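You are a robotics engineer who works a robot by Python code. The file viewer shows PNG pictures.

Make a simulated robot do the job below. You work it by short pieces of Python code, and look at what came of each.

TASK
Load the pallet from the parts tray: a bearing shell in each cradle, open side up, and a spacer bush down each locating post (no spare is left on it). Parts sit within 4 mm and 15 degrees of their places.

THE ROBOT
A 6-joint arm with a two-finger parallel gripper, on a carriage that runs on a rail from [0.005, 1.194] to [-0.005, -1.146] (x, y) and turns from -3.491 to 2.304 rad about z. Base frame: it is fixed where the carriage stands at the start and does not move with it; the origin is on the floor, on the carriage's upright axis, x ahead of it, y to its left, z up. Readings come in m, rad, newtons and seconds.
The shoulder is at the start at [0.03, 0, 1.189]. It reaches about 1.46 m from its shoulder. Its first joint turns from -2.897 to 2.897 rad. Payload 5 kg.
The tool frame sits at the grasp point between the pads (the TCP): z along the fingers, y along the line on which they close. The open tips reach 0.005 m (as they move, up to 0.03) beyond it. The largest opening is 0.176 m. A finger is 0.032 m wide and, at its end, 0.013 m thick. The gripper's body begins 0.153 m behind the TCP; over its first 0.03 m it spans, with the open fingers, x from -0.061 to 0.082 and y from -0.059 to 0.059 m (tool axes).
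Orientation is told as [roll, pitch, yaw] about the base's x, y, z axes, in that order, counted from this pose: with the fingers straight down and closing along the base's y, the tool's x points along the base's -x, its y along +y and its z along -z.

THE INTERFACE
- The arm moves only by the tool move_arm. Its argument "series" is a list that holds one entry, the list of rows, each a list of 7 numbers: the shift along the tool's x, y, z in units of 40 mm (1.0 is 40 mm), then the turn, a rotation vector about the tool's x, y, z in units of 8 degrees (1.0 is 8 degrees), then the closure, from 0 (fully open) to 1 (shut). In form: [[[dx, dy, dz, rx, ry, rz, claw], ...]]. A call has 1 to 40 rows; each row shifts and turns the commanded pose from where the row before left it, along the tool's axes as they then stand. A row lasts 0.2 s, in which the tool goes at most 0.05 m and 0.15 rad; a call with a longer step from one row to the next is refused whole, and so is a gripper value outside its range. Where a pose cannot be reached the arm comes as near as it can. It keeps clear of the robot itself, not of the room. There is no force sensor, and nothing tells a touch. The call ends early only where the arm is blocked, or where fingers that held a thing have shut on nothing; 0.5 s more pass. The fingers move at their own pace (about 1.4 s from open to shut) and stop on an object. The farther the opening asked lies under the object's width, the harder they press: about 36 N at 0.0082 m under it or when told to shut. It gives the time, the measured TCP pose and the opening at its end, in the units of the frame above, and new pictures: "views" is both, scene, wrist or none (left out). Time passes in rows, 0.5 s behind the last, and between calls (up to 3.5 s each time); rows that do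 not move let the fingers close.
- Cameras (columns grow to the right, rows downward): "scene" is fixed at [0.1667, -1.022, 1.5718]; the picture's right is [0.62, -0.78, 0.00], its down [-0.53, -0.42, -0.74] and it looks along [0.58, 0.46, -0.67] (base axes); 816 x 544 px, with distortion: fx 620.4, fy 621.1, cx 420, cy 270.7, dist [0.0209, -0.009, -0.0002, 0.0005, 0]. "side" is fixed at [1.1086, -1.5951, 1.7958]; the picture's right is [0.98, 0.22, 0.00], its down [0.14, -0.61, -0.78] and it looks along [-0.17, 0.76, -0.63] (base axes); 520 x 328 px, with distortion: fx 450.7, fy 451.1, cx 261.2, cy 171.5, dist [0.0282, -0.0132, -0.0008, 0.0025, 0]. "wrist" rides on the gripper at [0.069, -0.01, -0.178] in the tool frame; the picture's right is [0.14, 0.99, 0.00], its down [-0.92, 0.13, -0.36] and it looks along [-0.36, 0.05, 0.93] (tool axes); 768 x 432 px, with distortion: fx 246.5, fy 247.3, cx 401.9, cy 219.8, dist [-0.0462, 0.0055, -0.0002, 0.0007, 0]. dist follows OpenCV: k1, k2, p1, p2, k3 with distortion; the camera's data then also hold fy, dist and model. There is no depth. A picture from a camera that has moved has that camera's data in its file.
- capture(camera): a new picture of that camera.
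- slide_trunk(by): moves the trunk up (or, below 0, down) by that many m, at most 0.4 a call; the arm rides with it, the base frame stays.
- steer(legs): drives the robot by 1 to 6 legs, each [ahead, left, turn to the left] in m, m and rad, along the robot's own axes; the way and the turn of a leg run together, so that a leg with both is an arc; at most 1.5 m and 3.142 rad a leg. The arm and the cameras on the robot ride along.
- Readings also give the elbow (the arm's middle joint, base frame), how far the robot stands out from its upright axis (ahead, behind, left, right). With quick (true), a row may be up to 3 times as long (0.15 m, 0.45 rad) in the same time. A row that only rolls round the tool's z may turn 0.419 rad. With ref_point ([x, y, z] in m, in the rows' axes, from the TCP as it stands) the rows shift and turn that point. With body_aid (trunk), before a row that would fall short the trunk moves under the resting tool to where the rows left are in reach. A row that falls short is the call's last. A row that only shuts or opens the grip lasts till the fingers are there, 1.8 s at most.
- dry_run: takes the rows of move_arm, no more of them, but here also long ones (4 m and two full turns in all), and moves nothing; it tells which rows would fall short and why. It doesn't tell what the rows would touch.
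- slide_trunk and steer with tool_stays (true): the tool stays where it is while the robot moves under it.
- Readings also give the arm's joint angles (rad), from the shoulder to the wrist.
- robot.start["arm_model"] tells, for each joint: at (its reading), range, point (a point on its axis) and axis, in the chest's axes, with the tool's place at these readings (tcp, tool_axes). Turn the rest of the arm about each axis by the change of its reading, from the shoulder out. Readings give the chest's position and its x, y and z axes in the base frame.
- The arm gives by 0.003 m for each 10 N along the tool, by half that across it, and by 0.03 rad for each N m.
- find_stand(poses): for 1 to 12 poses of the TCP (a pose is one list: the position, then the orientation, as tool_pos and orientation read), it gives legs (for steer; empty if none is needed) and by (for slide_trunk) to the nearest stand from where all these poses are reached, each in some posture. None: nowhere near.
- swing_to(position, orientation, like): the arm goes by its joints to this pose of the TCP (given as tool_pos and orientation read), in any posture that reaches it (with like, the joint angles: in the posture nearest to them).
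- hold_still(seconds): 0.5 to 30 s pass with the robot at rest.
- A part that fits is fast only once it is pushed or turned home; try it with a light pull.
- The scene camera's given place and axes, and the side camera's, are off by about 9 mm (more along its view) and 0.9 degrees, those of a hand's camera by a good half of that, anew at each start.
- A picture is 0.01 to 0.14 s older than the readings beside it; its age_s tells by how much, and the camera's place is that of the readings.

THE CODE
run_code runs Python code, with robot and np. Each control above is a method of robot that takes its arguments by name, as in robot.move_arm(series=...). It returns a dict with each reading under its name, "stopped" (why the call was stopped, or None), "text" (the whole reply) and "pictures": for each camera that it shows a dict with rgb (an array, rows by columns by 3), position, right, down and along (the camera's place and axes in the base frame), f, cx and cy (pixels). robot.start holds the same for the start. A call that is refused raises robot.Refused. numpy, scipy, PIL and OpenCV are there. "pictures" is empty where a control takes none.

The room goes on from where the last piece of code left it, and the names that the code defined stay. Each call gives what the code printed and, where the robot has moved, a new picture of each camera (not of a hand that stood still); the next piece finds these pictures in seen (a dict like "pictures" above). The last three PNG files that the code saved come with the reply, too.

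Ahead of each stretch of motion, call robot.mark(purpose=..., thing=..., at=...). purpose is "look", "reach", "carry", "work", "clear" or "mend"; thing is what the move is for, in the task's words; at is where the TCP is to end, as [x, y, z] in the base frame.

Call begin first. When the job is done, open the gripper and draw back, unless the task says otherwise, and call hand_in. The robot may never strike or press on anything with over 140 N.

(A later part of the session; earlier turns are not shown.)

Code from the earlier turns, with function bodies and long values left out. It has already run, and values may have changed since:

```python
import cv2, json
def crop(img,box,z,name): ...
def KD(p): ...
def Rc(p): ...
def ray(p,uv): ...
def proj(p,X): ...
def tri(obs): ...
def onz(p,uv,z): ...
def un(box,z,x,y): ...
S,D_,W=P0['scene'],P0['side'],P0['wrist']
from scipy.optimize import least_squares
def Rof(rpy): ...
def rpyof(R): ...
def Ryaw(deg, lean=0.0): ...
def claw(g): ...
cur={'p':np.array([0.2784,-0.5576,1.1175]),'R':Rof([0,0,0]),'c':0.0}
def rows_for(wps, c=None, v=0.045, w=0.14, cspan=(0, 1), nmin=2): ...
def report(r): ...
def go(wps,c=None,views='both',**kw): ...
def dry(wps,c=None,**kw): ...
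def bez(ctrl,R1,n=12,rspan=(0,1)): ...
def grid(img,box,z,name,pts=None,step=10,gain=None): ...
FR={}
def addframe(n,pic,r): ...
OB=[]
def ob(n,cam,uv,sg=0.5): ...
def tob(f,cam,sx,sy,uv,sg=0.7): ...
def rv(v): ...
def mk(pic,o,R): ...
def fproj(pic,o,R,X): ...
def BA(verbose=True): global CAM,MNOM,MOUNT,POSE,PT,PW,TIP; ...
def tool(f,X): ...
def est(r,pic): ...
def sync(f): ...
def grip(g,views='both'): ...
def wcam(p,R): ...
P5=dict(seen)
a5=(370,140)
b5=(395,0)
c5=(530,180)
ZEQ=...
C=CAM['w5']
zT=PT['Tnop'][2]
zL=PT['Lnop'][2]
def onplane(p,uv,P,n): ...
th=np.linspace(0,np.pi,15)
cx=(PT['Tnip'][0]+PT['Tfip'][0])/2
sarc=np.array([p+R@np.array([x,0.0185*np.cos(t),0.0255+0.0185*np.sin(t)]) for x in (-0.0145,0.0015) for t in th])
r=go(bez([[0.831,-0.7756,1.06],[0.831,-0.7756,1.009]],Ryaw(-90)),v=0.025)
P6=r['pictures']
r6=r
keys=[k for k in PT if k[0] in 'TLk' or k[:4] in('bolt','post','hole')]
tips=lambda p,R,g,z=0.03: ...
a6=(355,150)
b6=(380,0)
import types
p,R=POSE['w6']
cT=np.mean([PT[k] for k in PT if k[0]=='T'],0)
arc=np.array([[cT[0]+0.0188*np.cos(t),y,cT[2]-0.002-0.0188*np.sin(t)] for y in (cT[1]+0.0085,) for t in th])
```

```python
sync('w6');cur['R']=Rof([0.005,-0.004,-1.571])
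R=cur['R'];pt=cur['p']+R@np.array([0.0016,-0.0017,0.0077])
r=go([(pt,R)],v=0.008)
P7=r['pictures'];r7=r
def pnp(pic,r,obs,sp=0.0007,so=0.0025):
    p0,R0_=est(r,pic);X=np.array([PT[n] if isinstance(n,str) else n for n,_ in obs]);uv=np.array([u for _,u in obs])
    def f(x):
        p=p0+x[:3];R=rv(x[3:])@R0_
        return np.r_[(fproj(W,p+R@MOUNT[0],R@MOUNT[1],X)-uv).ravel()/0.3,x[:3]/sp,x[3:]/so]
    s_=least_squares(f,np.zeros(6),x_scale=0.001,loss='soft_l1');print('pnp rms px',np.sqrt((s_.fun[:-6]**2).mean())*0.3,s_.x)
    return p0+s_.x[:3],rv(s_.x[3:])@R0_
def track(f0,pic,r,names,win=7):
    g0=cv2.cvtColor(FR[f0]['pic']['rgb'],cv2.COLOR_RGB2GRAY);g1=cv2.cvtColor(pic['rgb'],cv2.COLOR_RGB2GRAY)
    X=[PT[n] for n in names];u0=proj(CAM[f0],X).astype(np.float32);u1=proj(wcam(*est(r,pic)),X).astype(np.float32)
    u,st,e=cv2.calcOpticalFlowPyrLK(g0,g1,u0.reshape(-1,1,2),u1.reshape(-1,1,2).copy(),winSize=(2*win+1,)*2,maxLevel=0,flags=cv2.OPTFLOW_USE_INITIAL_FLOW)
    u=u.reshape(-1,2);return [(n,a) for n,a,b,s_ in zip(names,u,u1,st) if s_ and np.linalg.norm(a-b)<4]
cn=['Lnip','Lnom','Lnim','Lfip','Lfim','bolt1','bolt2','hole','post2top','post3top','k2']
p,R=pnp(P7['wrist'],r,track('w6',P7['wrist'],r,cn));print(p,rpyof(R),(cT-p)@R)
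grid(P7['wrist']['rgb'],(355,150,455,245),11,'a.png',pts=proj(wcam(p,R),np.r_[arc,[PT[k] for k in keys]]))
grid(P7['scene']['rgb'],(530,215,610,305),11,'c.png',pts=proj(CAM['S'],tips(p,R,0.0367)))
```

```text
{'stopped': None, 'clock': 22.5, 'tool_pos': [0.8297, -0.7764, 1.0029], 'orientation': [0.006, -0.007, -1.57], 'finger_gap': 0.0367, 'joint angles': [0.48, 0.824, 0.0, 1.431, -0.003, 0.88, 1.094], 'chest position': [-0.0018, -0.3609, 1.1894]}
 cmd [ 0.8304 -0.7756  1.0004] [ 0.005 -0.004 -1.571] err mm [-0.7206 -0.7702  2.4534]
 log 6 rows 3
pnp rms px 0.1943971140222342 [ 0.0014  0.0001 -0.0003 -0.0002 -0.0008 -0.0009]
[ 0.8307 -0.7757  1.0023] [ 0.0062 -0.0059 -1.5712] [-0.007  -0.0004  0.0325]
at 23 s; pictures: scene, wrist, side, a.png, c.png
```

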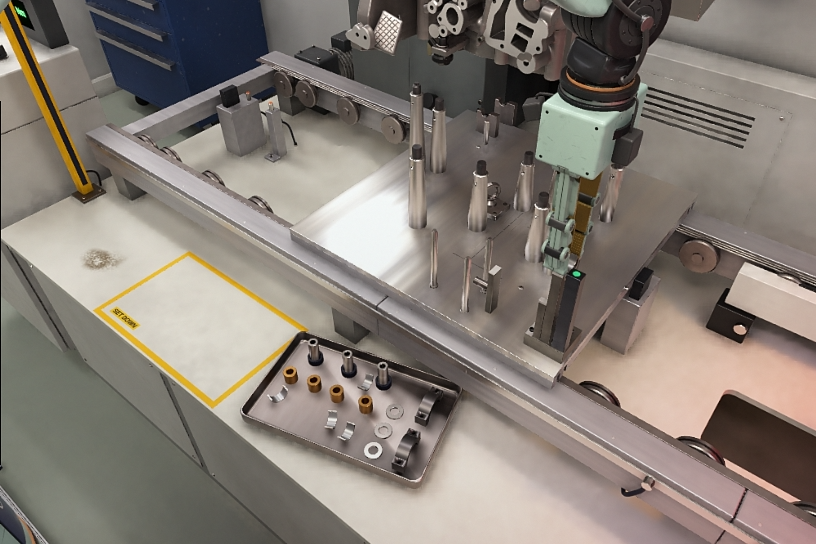

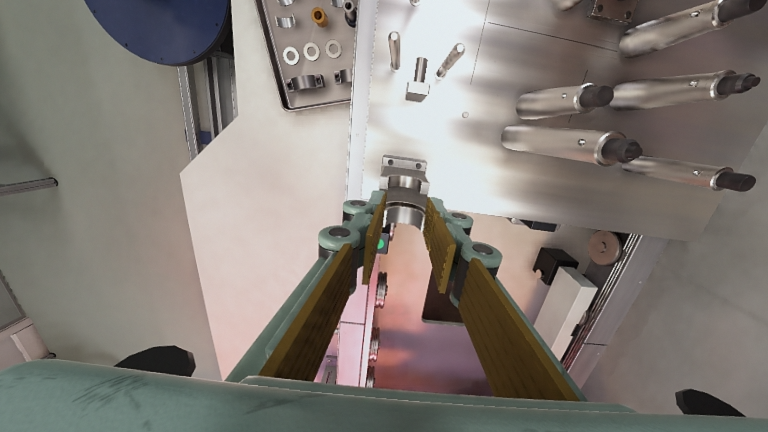

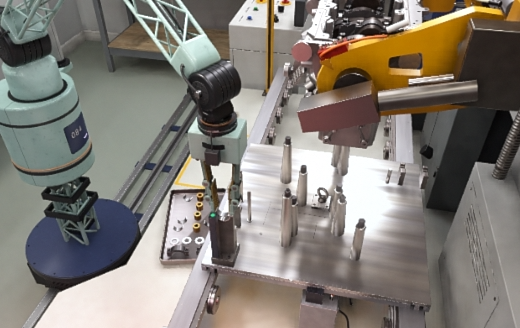

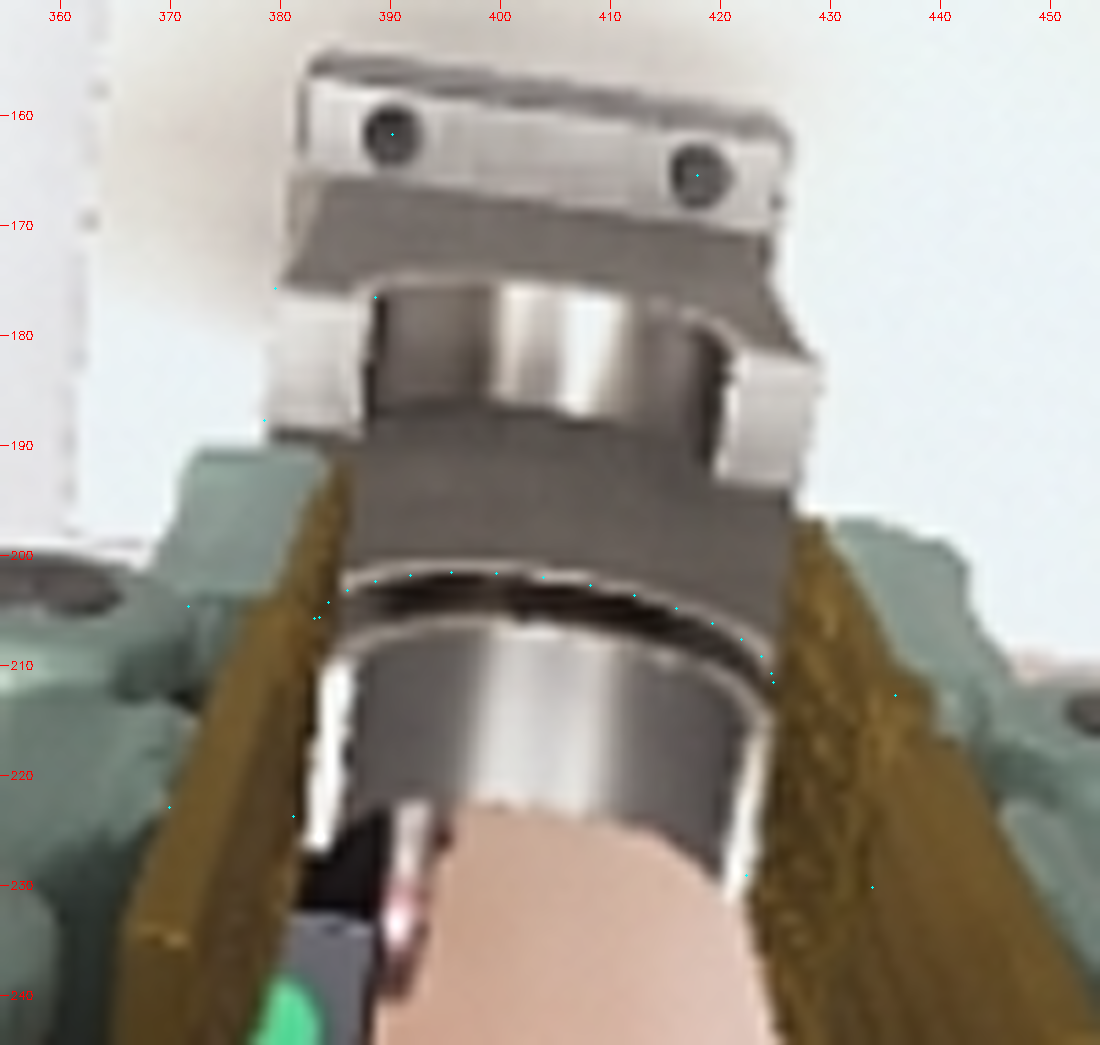

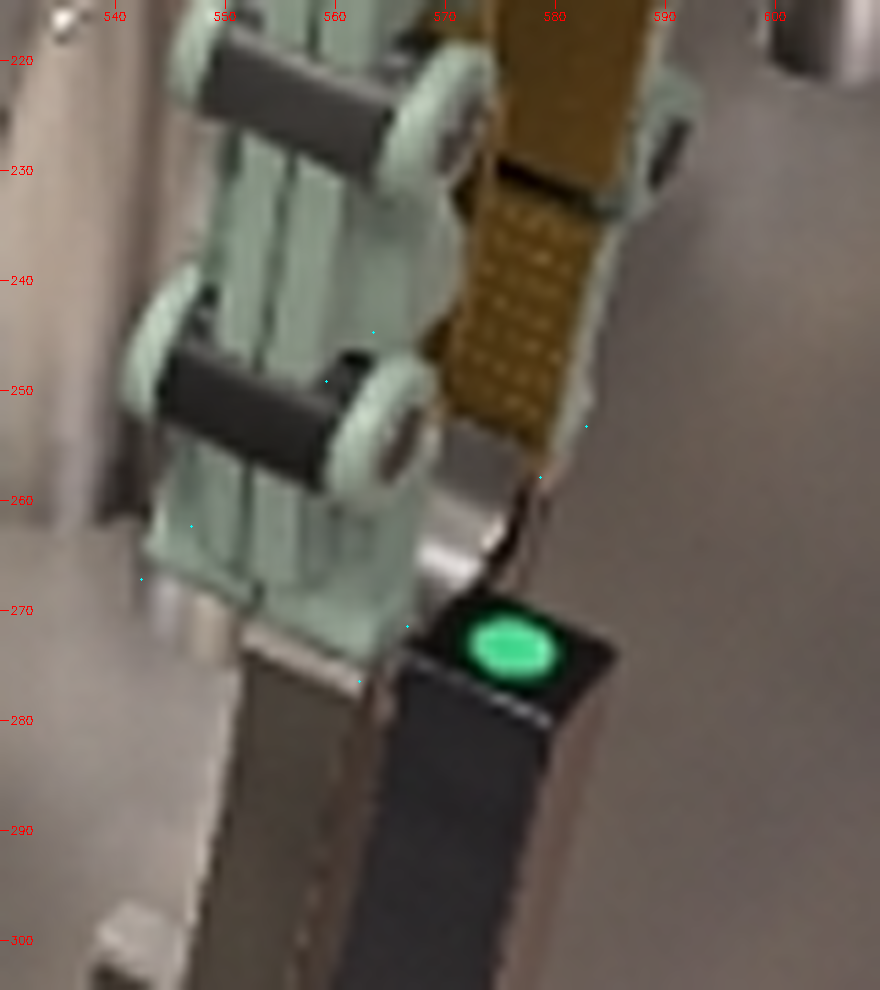

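```python
robot.mark(purpose='clear',thing='bearing shell',at=[0.8305,-0.7757,1.003])
c=claw(0.043)
r=robot.move_arm(series=[[[0,0,-0.0012/0.04,0,0,0,claw(0.035)],[0,0,0,0,0,0,claw(0.039)],[0,0,0,0,0,0,c]]],views='both')
cur['p']=cur['p']-cur['R'][:,2]*0.0012;cur['c']=c;report(r)
P8=r['pictures'];r8=r
grid(P8['wrist']['rgb'],(355,150,455,245),11,'a.png')
grid(P8['scene']['rgb'],(530,215,610,305),11,'c.png')
```

```text
{'stopped': None, 'clock': 23.6, 'tool_pos': [0.8294, -0.776, 1.0029], 'orientation': [0.005, -0.004, -1.578], 'finger_gap': 0.043, 'joint angles': [0.48, 0.824, 0.0, 1.429, -0.005, 0.883, 1.105], 'chest position': [-0.0019, -0.3608, 1.1894]}
 cmd [ 0.8304 -0.7756  1.0016] [ 0.005 -0.004 -1.571] err mm [-1.0146 -0.375   1.2534]
at 24 s; pictures: scene, wrist, side, a.png, c.png
```

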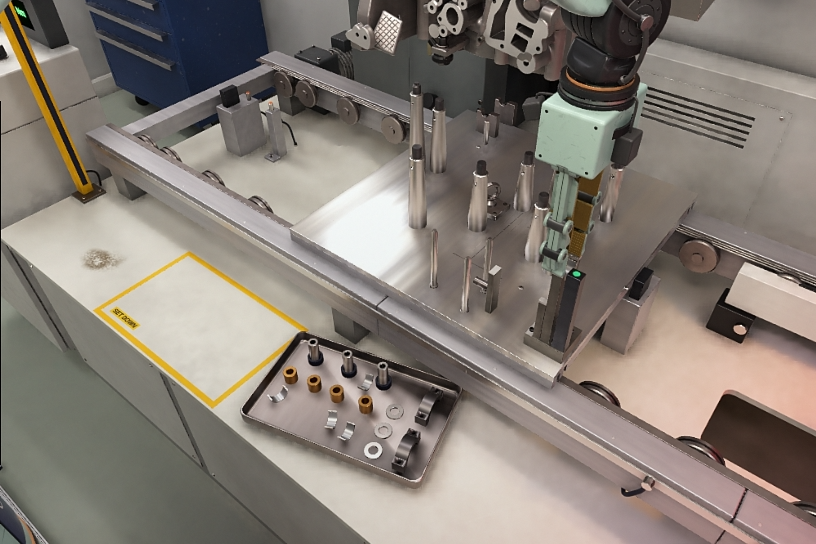

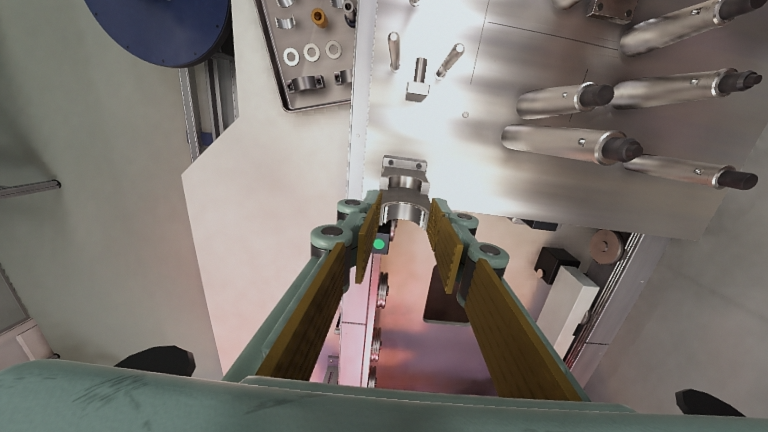

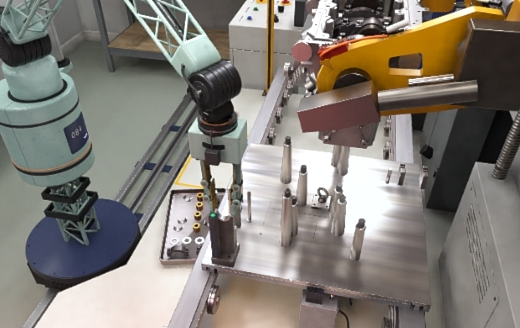

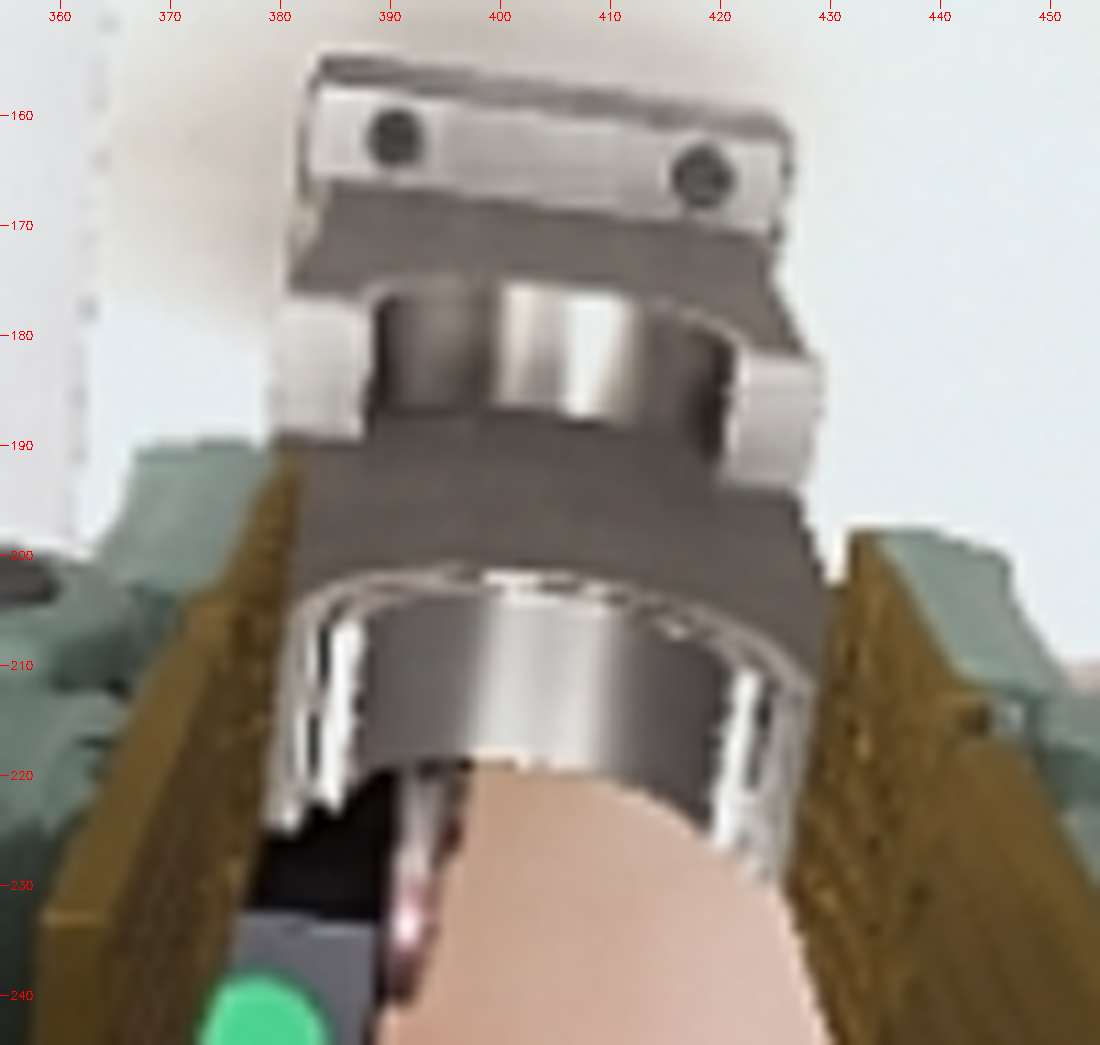

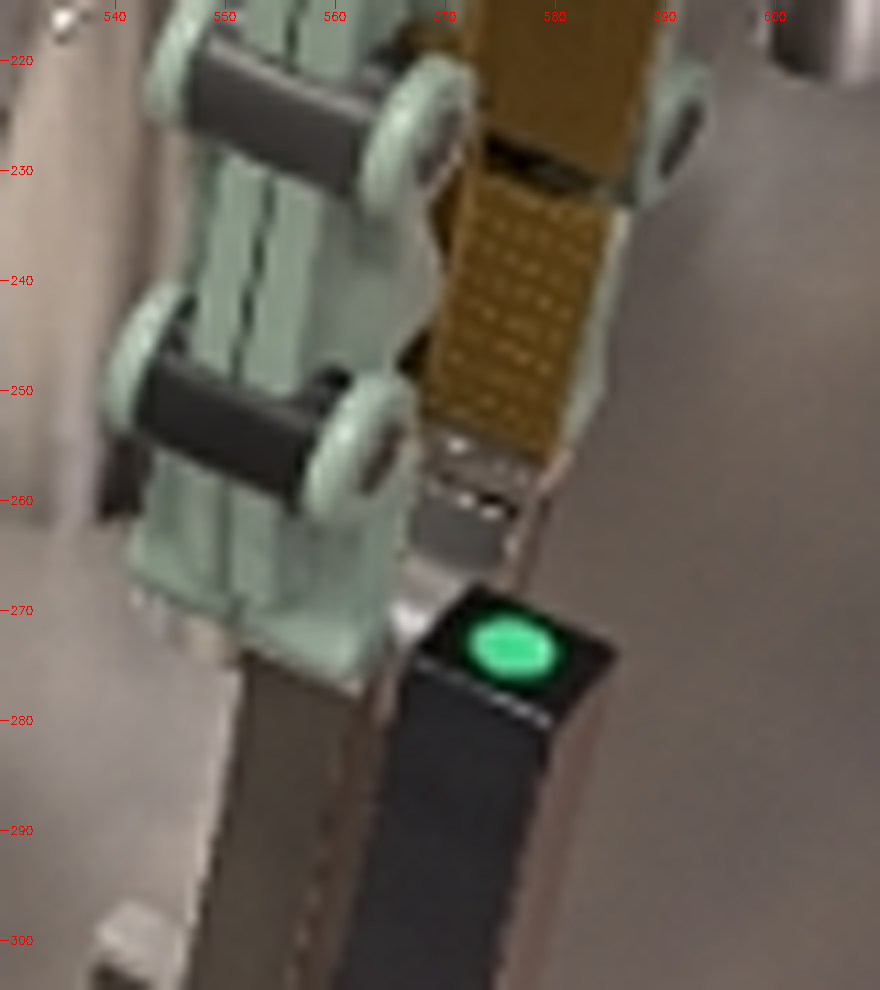

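```python
p,R=POSE['w6']
for nm,uw,us,sy in (('low near',un((350,170),9,75,299),un((530,215),11,425,397),-1),('up near',(338.7,232.7),un((530,215),11,491,79),-1),('low far',un((350,170),9,985,412),un((530,215),11,698,115),1)):
    f=lambda x:np.r_[proj(CAM['w6'],p+R@x)[0]-uw,proj(CAM['S'],p+R@(x*[-1,1,1]))[0]-us]
    s_=least_squares(f,[0.02,sy*0.03,0],x_scale=0.001);print(nm,s_.x,s_.fun)
sc=(PT['s3a']+PT['s3b'])/2;d=PT['s3b']-PT['s3a'];ya=np.degrees(np.arctan2(d[1],d[0]));print(sc,ya,(PT['s2a']+PT['s2b'])/2)
Rg=Ryaw(ya-90,-9)
pg=sc-Rg@np.array([-0.0105,0,0.0255]);print(pg,Rg)
cur['R']=Rof([0.005,-0.004,-1.574])
p0=cur['p']
wp=bez([[p0[0],p0[1],1.12],[0.66,-0.66,1.08],[pg[0],pg[1],0.90],pg+[0,0,0.03]],Rg,n=20,rspan=(0.1,0.85))
print(np.array([w[0] for w in wp]))
dry(wp,claw(0.046))
```

```text
low near [ 0.0173 -0.0353 -0.0155] [-0.0564  0.284   0.4522  0.3377]
up near [ 0.0175 -0.0364 -0.0665] [-0.0162  0.1413  0.2663  0.2607]
low far [ 0.0177  0.0357 -0.0156] [ 0.0114 -0.0495 -0.0841 -0.0571]
[ 0.5746 -0.5047  0.6186] 32.60077381341808 [ 0.5456 -0.4372  0.6175]
[ 0.5669 -0.4926  0.6421] [[-0.5321  0.8424  0.0843]
 [ 0.8321  0.5388 -0.1318]
 [-0.1564  0.     -0.9877]]
[[ 0.828  -0.7739  1.023 ]
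 [ 0.8212 -0.769   1.0396]
 [ 0.8106 -0.761   1.0516]
 [ 0.7971 -0.7502  1.059 ]
 [ 0.7811 -0.7369  1.0621]
 [ 0.7633 -0.7213  1.0607]
 [ 0.7442 -0.7039  1.0552]
 [ 0.7243 -0.6849  1.0456]
 [ 0.7041 -0.6648  1.032 ]
 [ 0.6841 -0.6438  1.0146]
 [ 0.6647 -0.6225  0.9936]
 [ 0.6463 -0.6012  0.9691]
 [ 0.6291 -0.5804  0.9413]
 [ 0.6136 -0.5606  0.9104]
 [ 0.5999 -0.5423  0.8766]
 [ 0.5883 -0.526   0.8401]
 [ 0.5791 -0.5123  0.8012]
 [ 0.5724 -0.5017  0.76  ]
 [ 0.5682 -0.495   0.7169]
 [ 0.5669 -0.4926  0.6721]]
17 would fall short: row 13, 14, 15, 16 (row 13: joint 6 at its end (1 is at the shoulder); short by 0.012 m and 0.017 rad; another posture of the arm reaches the last pose; with body_aid the robot looks for a place from which the rows are in reach)
at 24 s; pictures: scene, wrist, side
```

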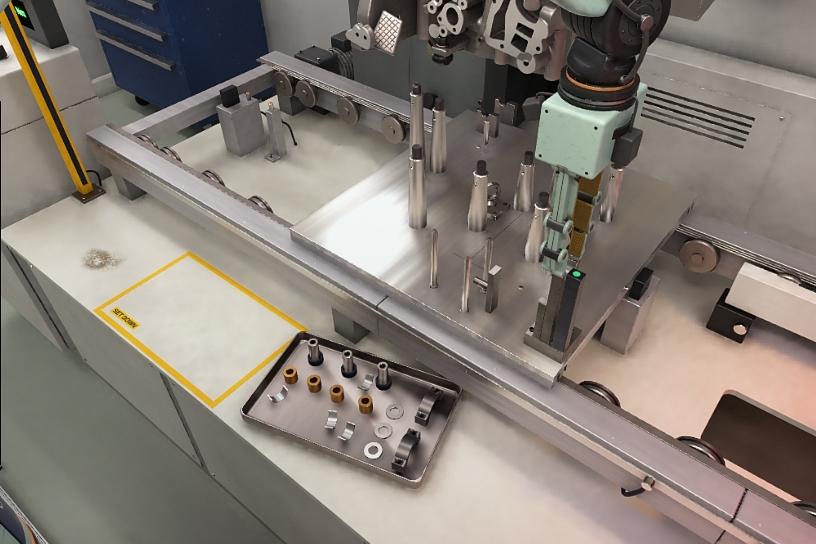

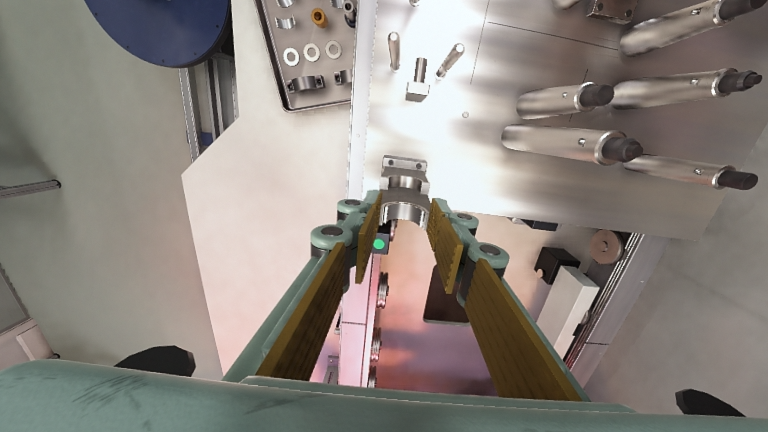

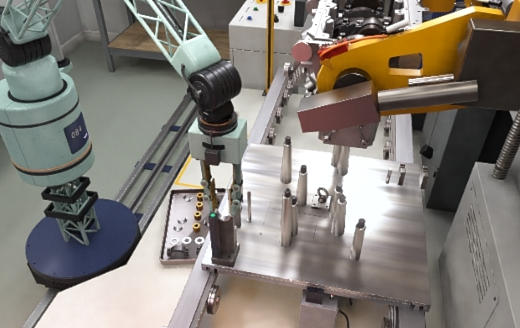

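```python
Rg=Ryaw(ya-90)
pg=sc-Rg@np.array([-0.011,0,0.0255]);print(pg)
wp=bez([[p0[0],p0[1],1.11],[0.66,-0.66,1.06],[pg[0],pg[1],0.90],pg+[0,0,0.022]],Rg,n=20,rspan=(0.1,0.6))
rows,_,_,_=rows_for(wp,claw(0.047));t=robot.dry_run(series=[rows])['text'];print(t)
if 'every row' in t:
    robot.mark(purpose='reach',thing='bearing shell',at=[float(x) for x in pg])
    r=go(wp,claw(0.047),cspan=(0.1,0.3))
    P9=r['pictures'];r9=r;addframe('w9',P9['wrist'],r9)
    p,R=est(r,P9['wrist']);print(p,rpyof(R))
    tk=['b1','b2','b3','b4','t1','t2','t3','wa','wb','wc','s1a','s1b','s3a','s3b','s4a','s4b']
    grid(P9['wrist']['rgb'],(340,165,480,285),9,'a.png',pts=proj(wcam(p,R),[PT[k] for k in tk]))
    grid(P9['wrist']['rgb'],(430,50,620,260),5,'b.png',pts=proj(wcam(p,R),[PT[k] for k in tk]))
    grid(P9['scene']['rgb'],(540,240,600,295),16,'c.png')
```

```text
[ 0.5687 -0.4954  0.6441]
every row is in reach
{'stopped': None, 'clock': 27.4, 'tool_pos': [0.569, -0.4947, 0.6647], 'orientation': [-0.002, -0.006, -1.004], 'finger_gap': 0.0462, 'joint angles': [0.244, 1.058, 0.0, 2.248, 0.019, -0.166, 0.742], 'chest position': [-0.0016, -0.3608, 1.1894]}
 cmd [ 0.5687 -0.4954  0.6661] [ 0.      0.     -1.0018] err mm [ 0.3302  0.6932 -1.3705]
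 log 7 rows 16
[ 0.5685 -0.4944  0.6646] [-0.0018 -0.0039 -1.0037]
at 27 s; pictures: scene, wrist, side, a.png, b.png, c.png
```

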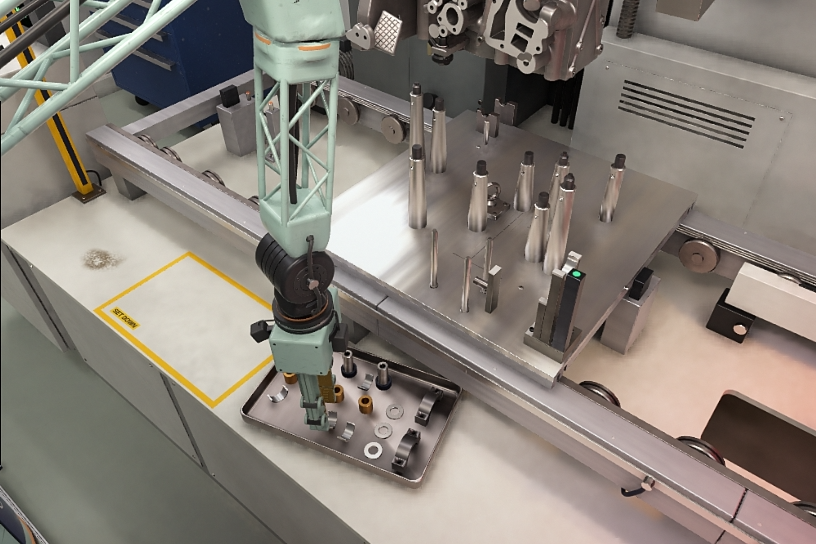

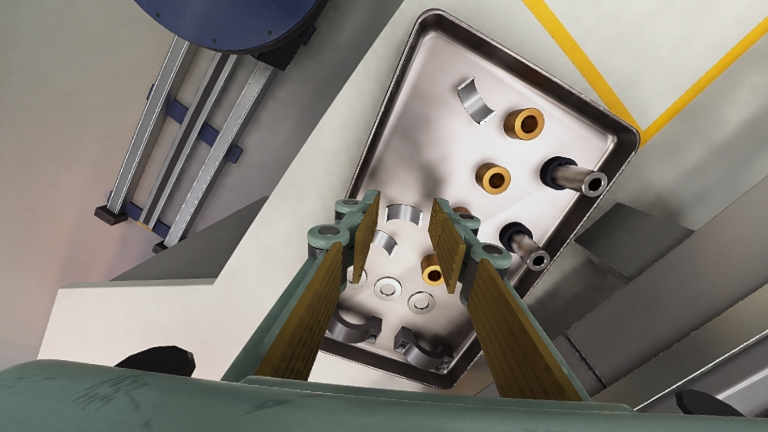

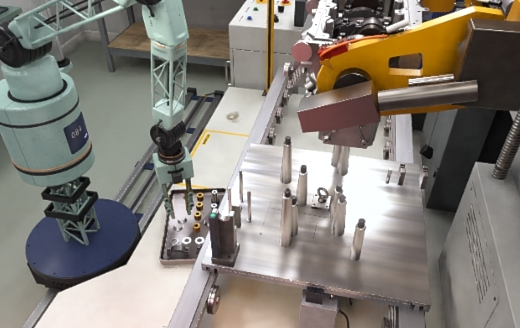

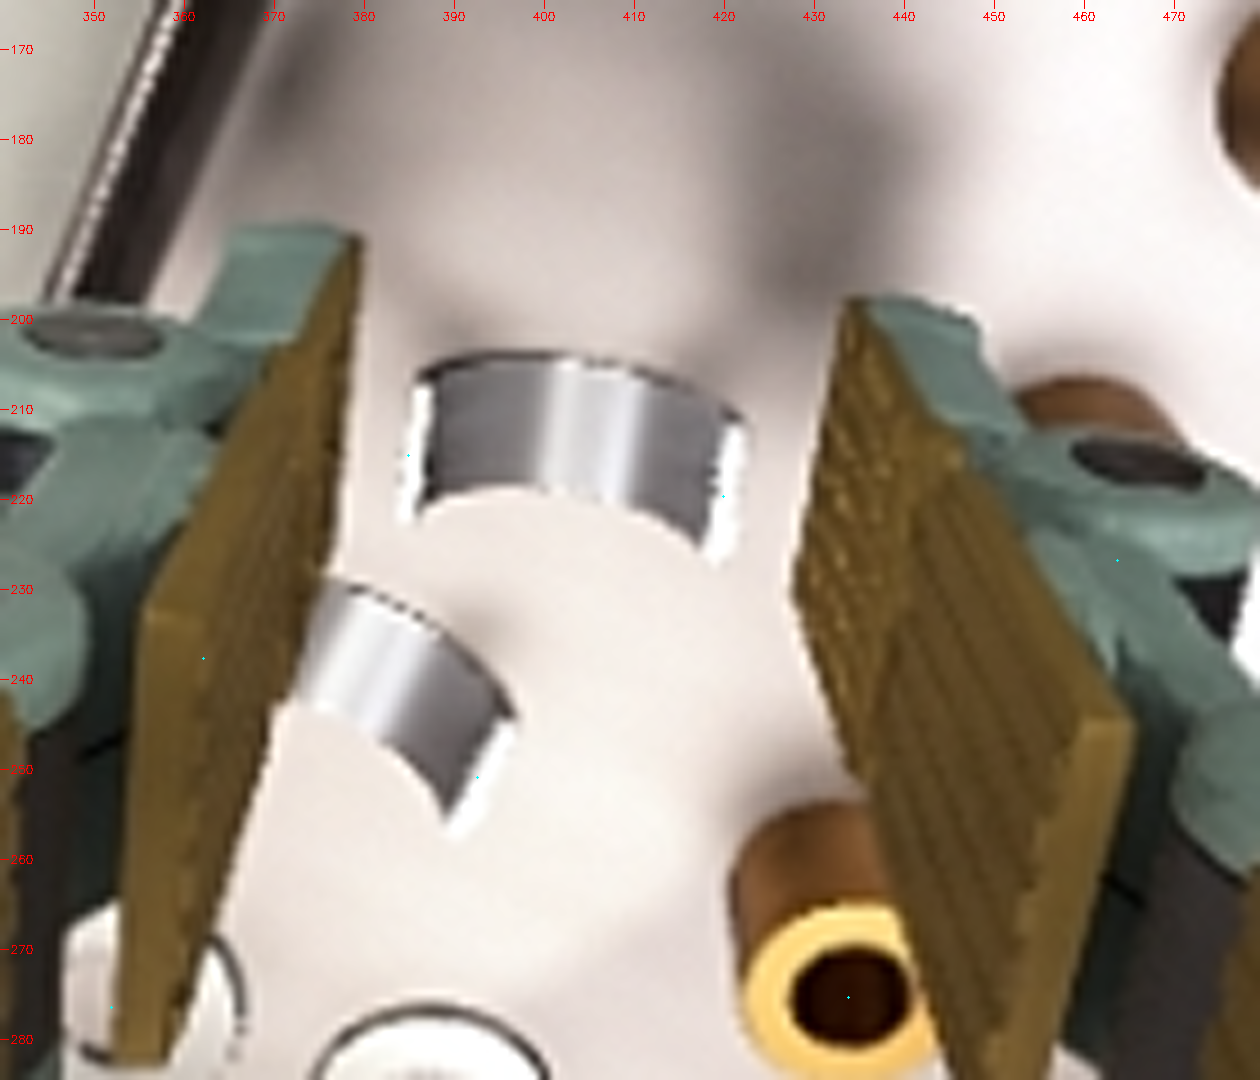

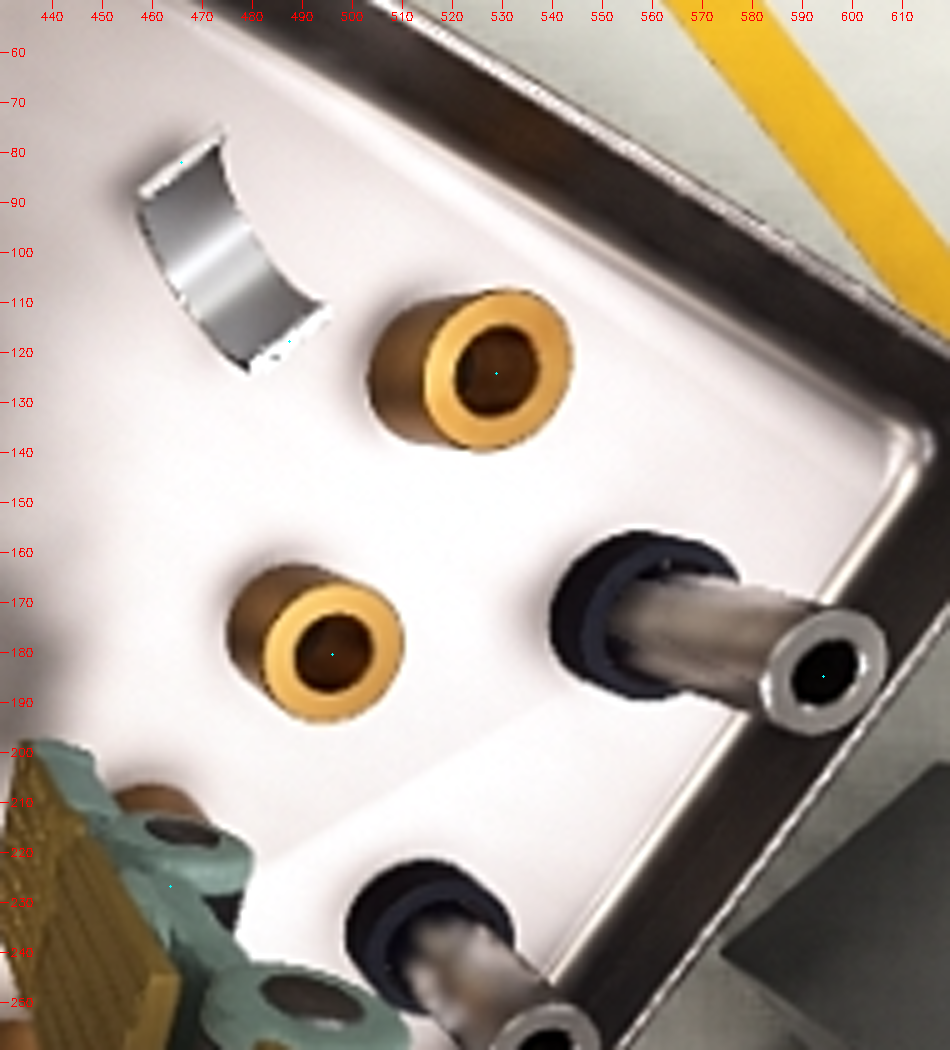

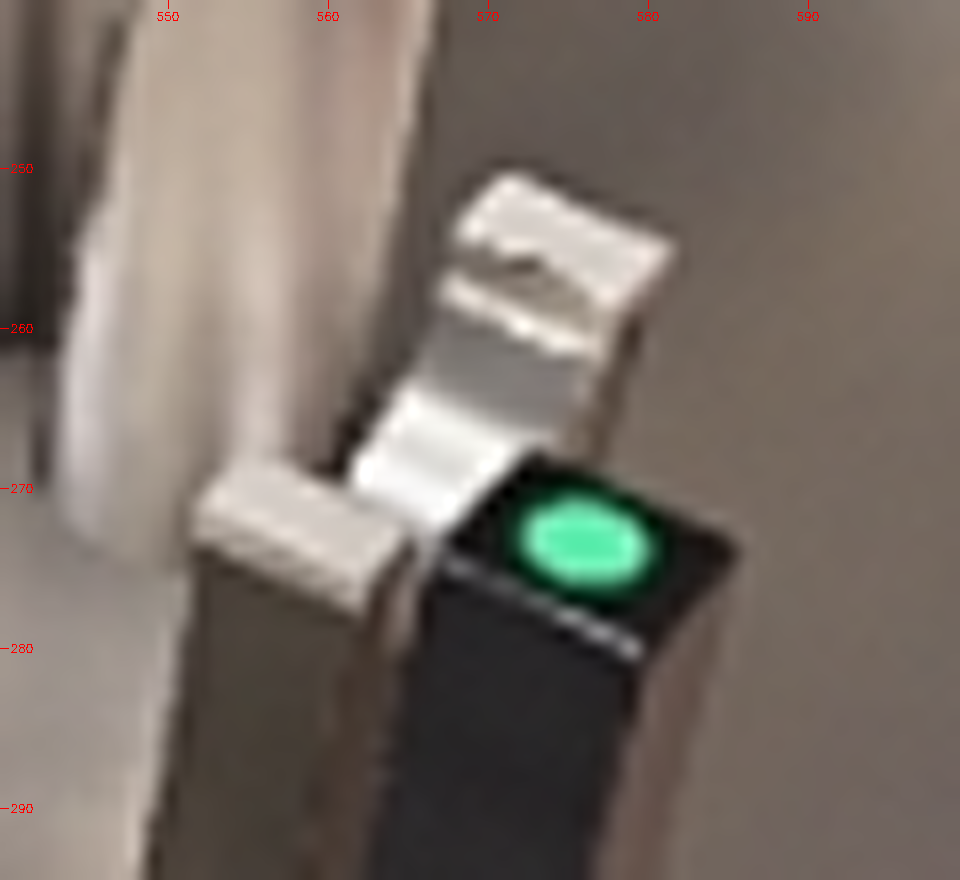

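```python
for n,q in dict(b4=(851,997),s3a=(415,452),s3b=(726,492),s4b=(482,777)).items(): ob(n,'w9',un((340,165),9,*q),0.35)
for n,q in dict(b1=(498,370),b2=(334,652),t1=(824,672),s1a=(182,163),s1b=(290,341)).items(): ob(n,'w9',un((430,50),5,*q),0.35)
tob('w9','w9',1,-1,un((340,165),9,364,235));tob('w9','w9',1,1,un((340,165),9,841,298));tob('w9','w9',-1,1,un((340,165),9,791,592))
BA(['b1','b2','b3','b4','s3a','s3b','s2a','s2b','s1b','t1','t2','Lnop','Lnom','Tnop'])
sc=(PT['s3a']+PT['s3b'])/2;print(tool('w9',PT['s3a']),tool('w9',PT['s3b']),tool('w9',sc),POSE['w9'][0],rpyof(POSE['w9'][1]))
```

```text
S rms 0.34 []
D rms 0.24 []
w0 rms 0.23 []
w1 rms 0.41 [('s4a', array([-0.2,  1.4]))]
w3 rms 0.16 []
w5 rms 0.18 []
w6 rms 0.13 []
w9 rms 0.09 []
corr [[ 0.0033 -0.0068  0.008  -0.0061  0.0086 -0.0101]
 [ 0.0008  0.0014  0.0007 -0.001  -0.004  -0.0014]
 [ 0.0012 -0.0023  0.0001 -0.001   0.0058  0.0074]] [ 0.0005 -0.0005  0.0002] sd mount [0.0005 0.0005 0.0009 0.002  0.0019 0.002 ]
tip {'w0': 0.0049, 'w1': 0.0299, 'w3': 0.0299, 'w5': 0.0303, 'w6': 0.031, 'w9': 0.0306} [0.0158 0.0001]
b1 [ 0.6006 -0.3712  0.6251] [0.6 0.6 1.2]
b2 [ 0.6147 -0.4216  0.625 ] [0.6 0.6 1.2]
b3 [ 0.6244 -0.4723  0.625 ] [0.7 0.7 1.2]
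b4 [ 0.6395 -0.5309  0.625 ] [0.6 0.6 1.2]
t1 [ 0.6632 -0.3758  0.6567] [0.7 0.6 1.2]
t2 [ 0.6826 -0.4483  0.6567] [0.8 0.6 1.2]
s1b [ 0.5721 -0.3894  0.6185] [0.7 0.6 1.7]
s2a [ 0.5288 -0.4404  0.6177] [0.6 0.7 1.7]
s2b [ 0.5626 -0.4337  0.6173] [0.7 0.7 1.7]
s3a [ 0.5604 -0.5136  0.6181] [0.6 0.7 1.5]
s3b [ 0.5891 -0.4952  0.619 ] [0.7 0.7 1.5]
Tnop [ 0.8011 -0.7742  0.9698] [0.7 0.7 1.1]
Lnop [ 0.8017 -0.7615  0.9022] [0.6 0.7 1.2]
Lnom [ 0.802  -0.7755  0.9022] [0.7 0.7 1.2]
[-0.0115 -0.0168  0.0467] [-0.0113  0.0172  0.0458] [-0.0114  0.0002  0.0462] [ 0.5684 -0.4947  0.6647] [-0.0016 -0.0035 -1.0047]
at 27 s; pictures: none, as the robot has not moved
```

```python
cur['p']=POSE['w9'][0].copy();cur['R']=Rof([-0.0008,-0.0015,-1.003])
R=cur['R'];r=go([(cur['p']+R@np.array([-0.0006,0.0002,0.0207]),R)],v=0.015)
ra=r
r=grip(0.031)
P10=r['pictures'];r10=r
grid(ra['pictures']['wrist']['rgb'],(350,170,470,260),9,'a.png')
grid(r['pictures']['wrist']['rgb'],(350,170,470,260),9,'b.png')
```

```text
{'stopped': None, 'clock': 28.5, 'tool_pos': [0.5683, -0.4963, 0.645], 'orientation': [0.0, -0.006, -1.004], 'finger_gap': 0.0462, 'joint angles': [0.248, 1.091, 0.0, 2.231, 0.016, -0.183, 0.744], 'chest position': [-0.0019, -0.3608, 1.1894]}
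 cmd [ 0.5689 -0.4952  0.644 ] [-0.0008 -0.0015 -1.003 ] err mm [-0.6189 -1.1279  0.9545]
 log 8 rows 3
{'stopped': None, 'clock': 29.4, 'tool_pos': [0.5683, -0.4963, 0.6446], 'orientation': [0.0, -0.006, -1.004], 'finger_gap': 0.0369, 'joint angles': [0.248, 1.093, 0.0, 2.231, 0.016, -0.183, 0.744], 'chest position': [-0.0018, -0.3608, 1.1894]}
 cmd [ 0.5689 -0.4952  0.644 ] [-0.0008 -0.0015 -1.003 ] err mm [-0.6189 -1.1279  0.5545]
at 29 s; pictures: scene, wrist, side, a.png, b.png
```

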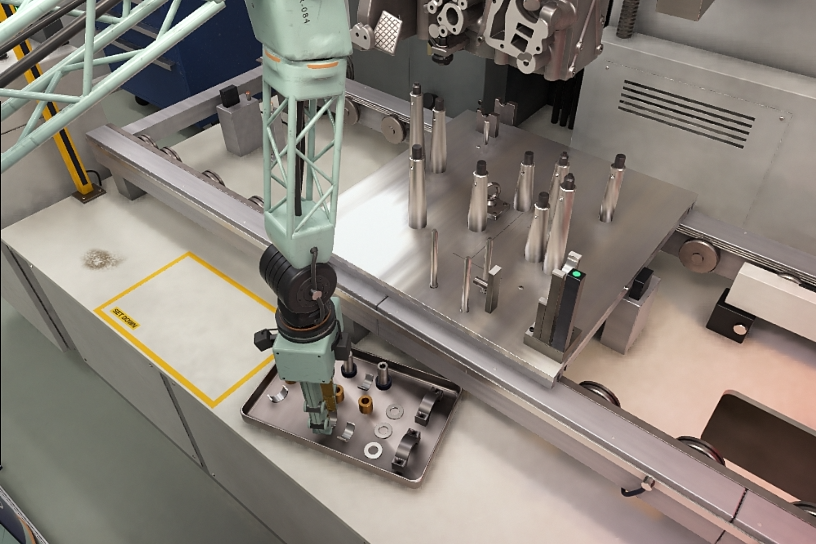

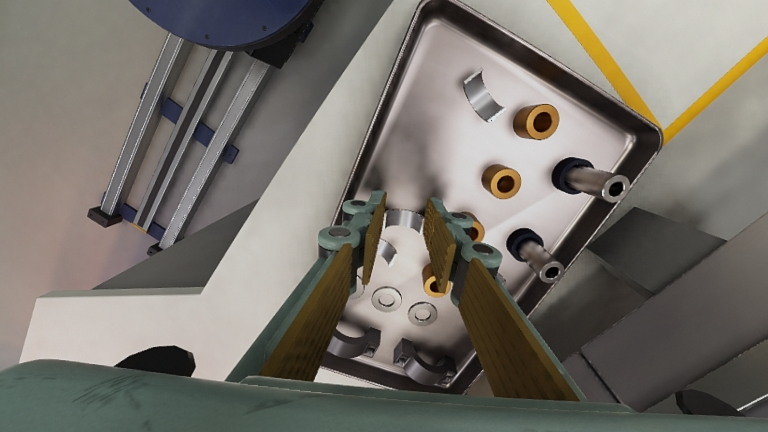

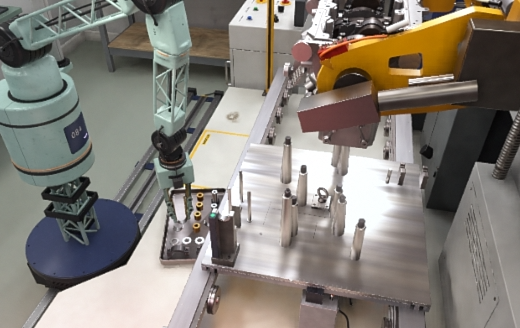

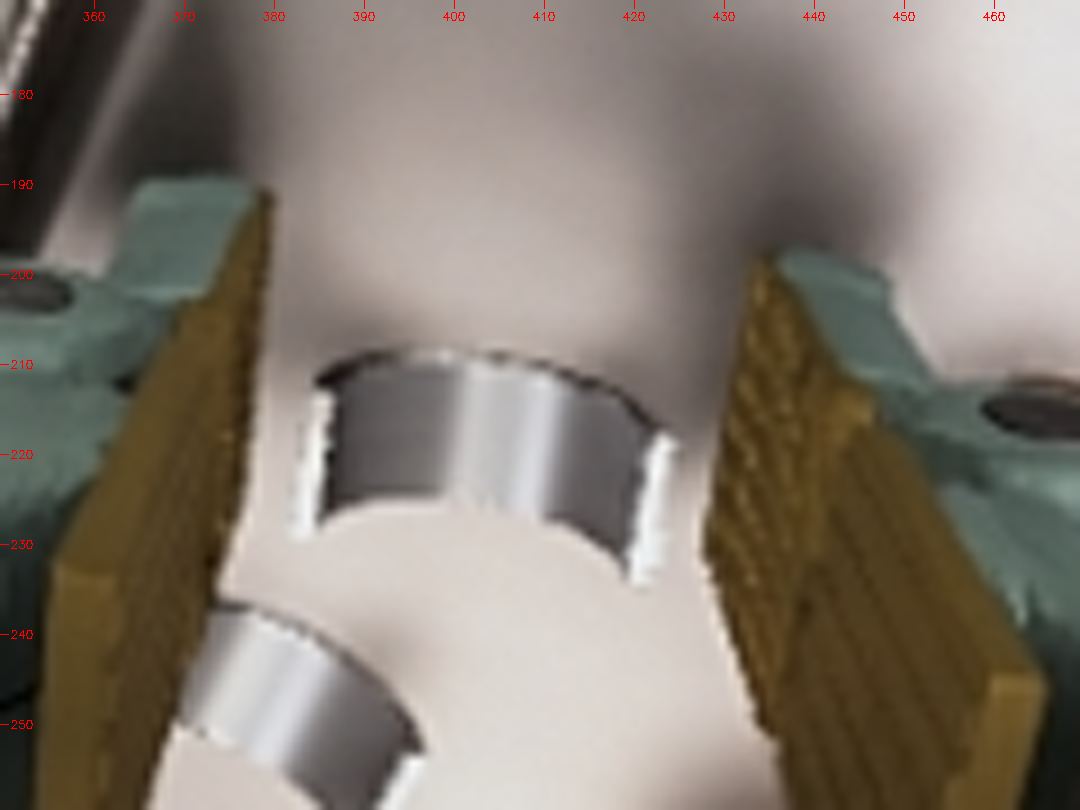

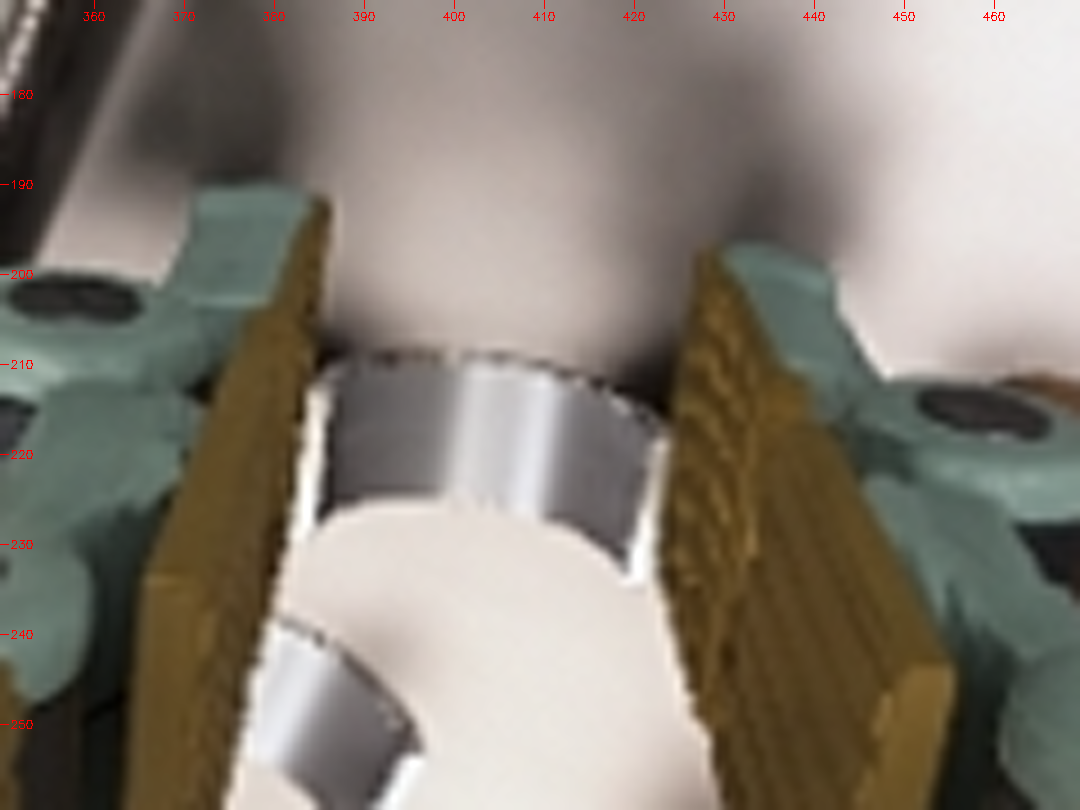

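```python
def boxpts(lo,hi,st=0.004):
    ax=[np.linspace(a,b,max(2,int((b-a)/st)+1)) for a,b in zip(lo,hi)]
    G=np.stack(np.meshgrid(*ax,indexing='ij'),-1);m=np.zeros(G.shape[:3],bool);m[[0,-1]]=1;m[:,[0,-1]]=1;m[:,:,[0,-1]]=1
    return G[m]
def handpts(g):
    h=g/2
    f=np.r_[boxpts([-.016,h,-.006],[.016,h+.013,.032]),boxpts([-.0178,h,-.08],[.0178,h+.029,-.005]),boxpts([-.016,h,-.153],[.016,h+.034,-.08])]
    return np.r_[f,f*[1,-1,1],boxpts([-.065,-.062,-.30],[.10,.062,-.153],0.01)]
def dbox(X,lo,hi): return np.linalg.norm(np.maximum(0,np.maximum(np.array(lo)-X,X-np.array(hi))),axis=1)
def dcyl(X,c,r,top): return np.hypot(np.maximum(0,np.hypot(X[:,0]-c[0],X[:,1]-c[1])-r),np.maximum(0,X[:,2]-top))
OBS={'tall':lambda X:dbox(X,[.801,-.792,.8],[.860,-.7745,.971]),'low_n':lambda X:dbox(X,[.801,-.775,.8],[.8118,-.761,.903]),'low_f':lambda X:dbox(X,[.8492,-.775,.8],[.860,-.761,.903]),
'sensor':lambda X:dbox(X,[.801,-.817,.8],[.821,-.796,.979]),'k':lambda X:dbox(X,[.8205,-.671,.8],[.844,-.6595,.89]),'peg':lambda X:dbox(X,[.8265,-.66,.838],[.8405,-.626,.853]),
'pallet':lambda X:dbox(X,[.76,-.84,.5],[1.4,-.2,.80]),'rail':lambda X:dbox(X,[.735,-2,.66],[.83,1,.785]),'floor':lambda X:np.maximum(0,X[:,2]-0.603)}
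for k in('post1top','post2top','post3top'): OBS[k[:5]]=lambda X,k=k:dcyl(X,PT[k],.0052,PT[k][2]+.003)
for k in('pin2','pin3','pin4','pin5'): OBS[k]=lambda X,k=k:dcyl(X,PT[k],.018,PT[k][2]+.003)
for k in('t1','t2','t3'): OBS[k]=lambda X,k=k:np.minimum(dcyl(X,PT[k],.0095,PT[k][2]),dcyl(X,PT[k],.016,.618))
for k in('b1','b2','b3','b4'): OBS[k]=lambda X,k=k:dcyl(X,PT[k],.013,.627)
def clear(wps,g,held=None,skip=(),lim=0.03):
    H=handpts(g)
    if held is not None: H=np.r_[H,held]
    best={};prev=(cur['p'],cur['R'])
    for i,(p,R) in enumerate(wps):
        n=int(np.linalg.norm(np.array(p)-prev[0])/0.01)+1
        for t in np.linspace(0,1,n+1)[1:]:
            X=prev[0]+(np.array(p)-prev[0])*t+H@(R if t>.5 else prev[1]).T
            for k,f in OBS.items():
                if k in skip: continue
                d=f(X).min()
                if d<best.get(k,(lim,))[0]: best[k]=(round(float(d),4),i)
        prev=(np.array(p),R)
    print('clear',best);return best
held=np.array([[x,0.0185*np.cos(t),0.0255+0.0175*np.sin(t)] for x in(-0.0178,-0.0015) for t in th])
p0=cur['p'];RL=Ryaw(-90,-3)
wp=bez([[p0[0],p0[1],0.90],[0.62,-0.68,1.04],[0.8305,-0.735,1.02],[0.8305,-0.748,0.956]],RL,n=24,rspan=(0.3,0.85))
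b_=clear(wp,0.037,held,skip=('floor',))
rows,_,_,_=rows_for(wp,v=0.04);t=robot.dry_run(series=[rows])['text'];print(t)
if 'every row' in t and min(v[0] for v in b_.values())>0.005:
    robot.mark(purpose='carry',thing='bearing shell',at=[0.8305,-0.7545,0.935])
    r=go(wp,v=0.04)
    P11=r['pictures'];r11=r;addframe('w11',P11['wrist'],r11)
    p,R=est(r,P11['wrist']);print(p,rpyof(R))
    keys=[k for k in PT if k[0] in 'TLk' or k[:4] in('bolt','post','hole')]
    grid(P11['wrist']['rgb'],(355,155,455,260),11,'a.png',pts=proj(wcam(p,R),[PT[k] for k in keys]))
    grid(P11['wrist']['rgb'],(380,0,500,150),7,'b.png',pts=proj(wcam(p,R),[PT[k] for k in keys]),gain=1.6)
    grid(P11['scene']['rgb'],(505,230,595,320),11,'c.png',pts=proj(CAM['S'],tips(p,R,0.0367)))
```

```text
clear {'b3': (0.0147, 0), 'tall': (0.0065, 23), 'low_n': (0.0164, 23), 'low_f': (0.0164, 23), 'sensor': (0.0281, 23)}
every row is in reach
{'stopped': None, 'clock': 33.3, 'tool_pos': [0.831, -0.7497, 0.9579], 'orientation': [0.006, -0.052, -1.573], 'finger_gap': 0.0369, 'joint angles': [0.438, 0.843, 0.0, 1.504, -0.066, 0.768, 1.185], 'chest position': [-0.0019, -0.3608, 1.1894]}
 cmd [ 0.8305 -0.748   0.956 ] [ 0.     -0.0524 -1.5708] err mm [ 0.5 -1.7  1.9]
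 log 10 rows 17
[ 0.8309 -0.7493  0.9581] [ 0.0063 -0.0532 -1.5731]
at 33 s; pictures: scene, wrist, side, a.png, b.png, c.png
```

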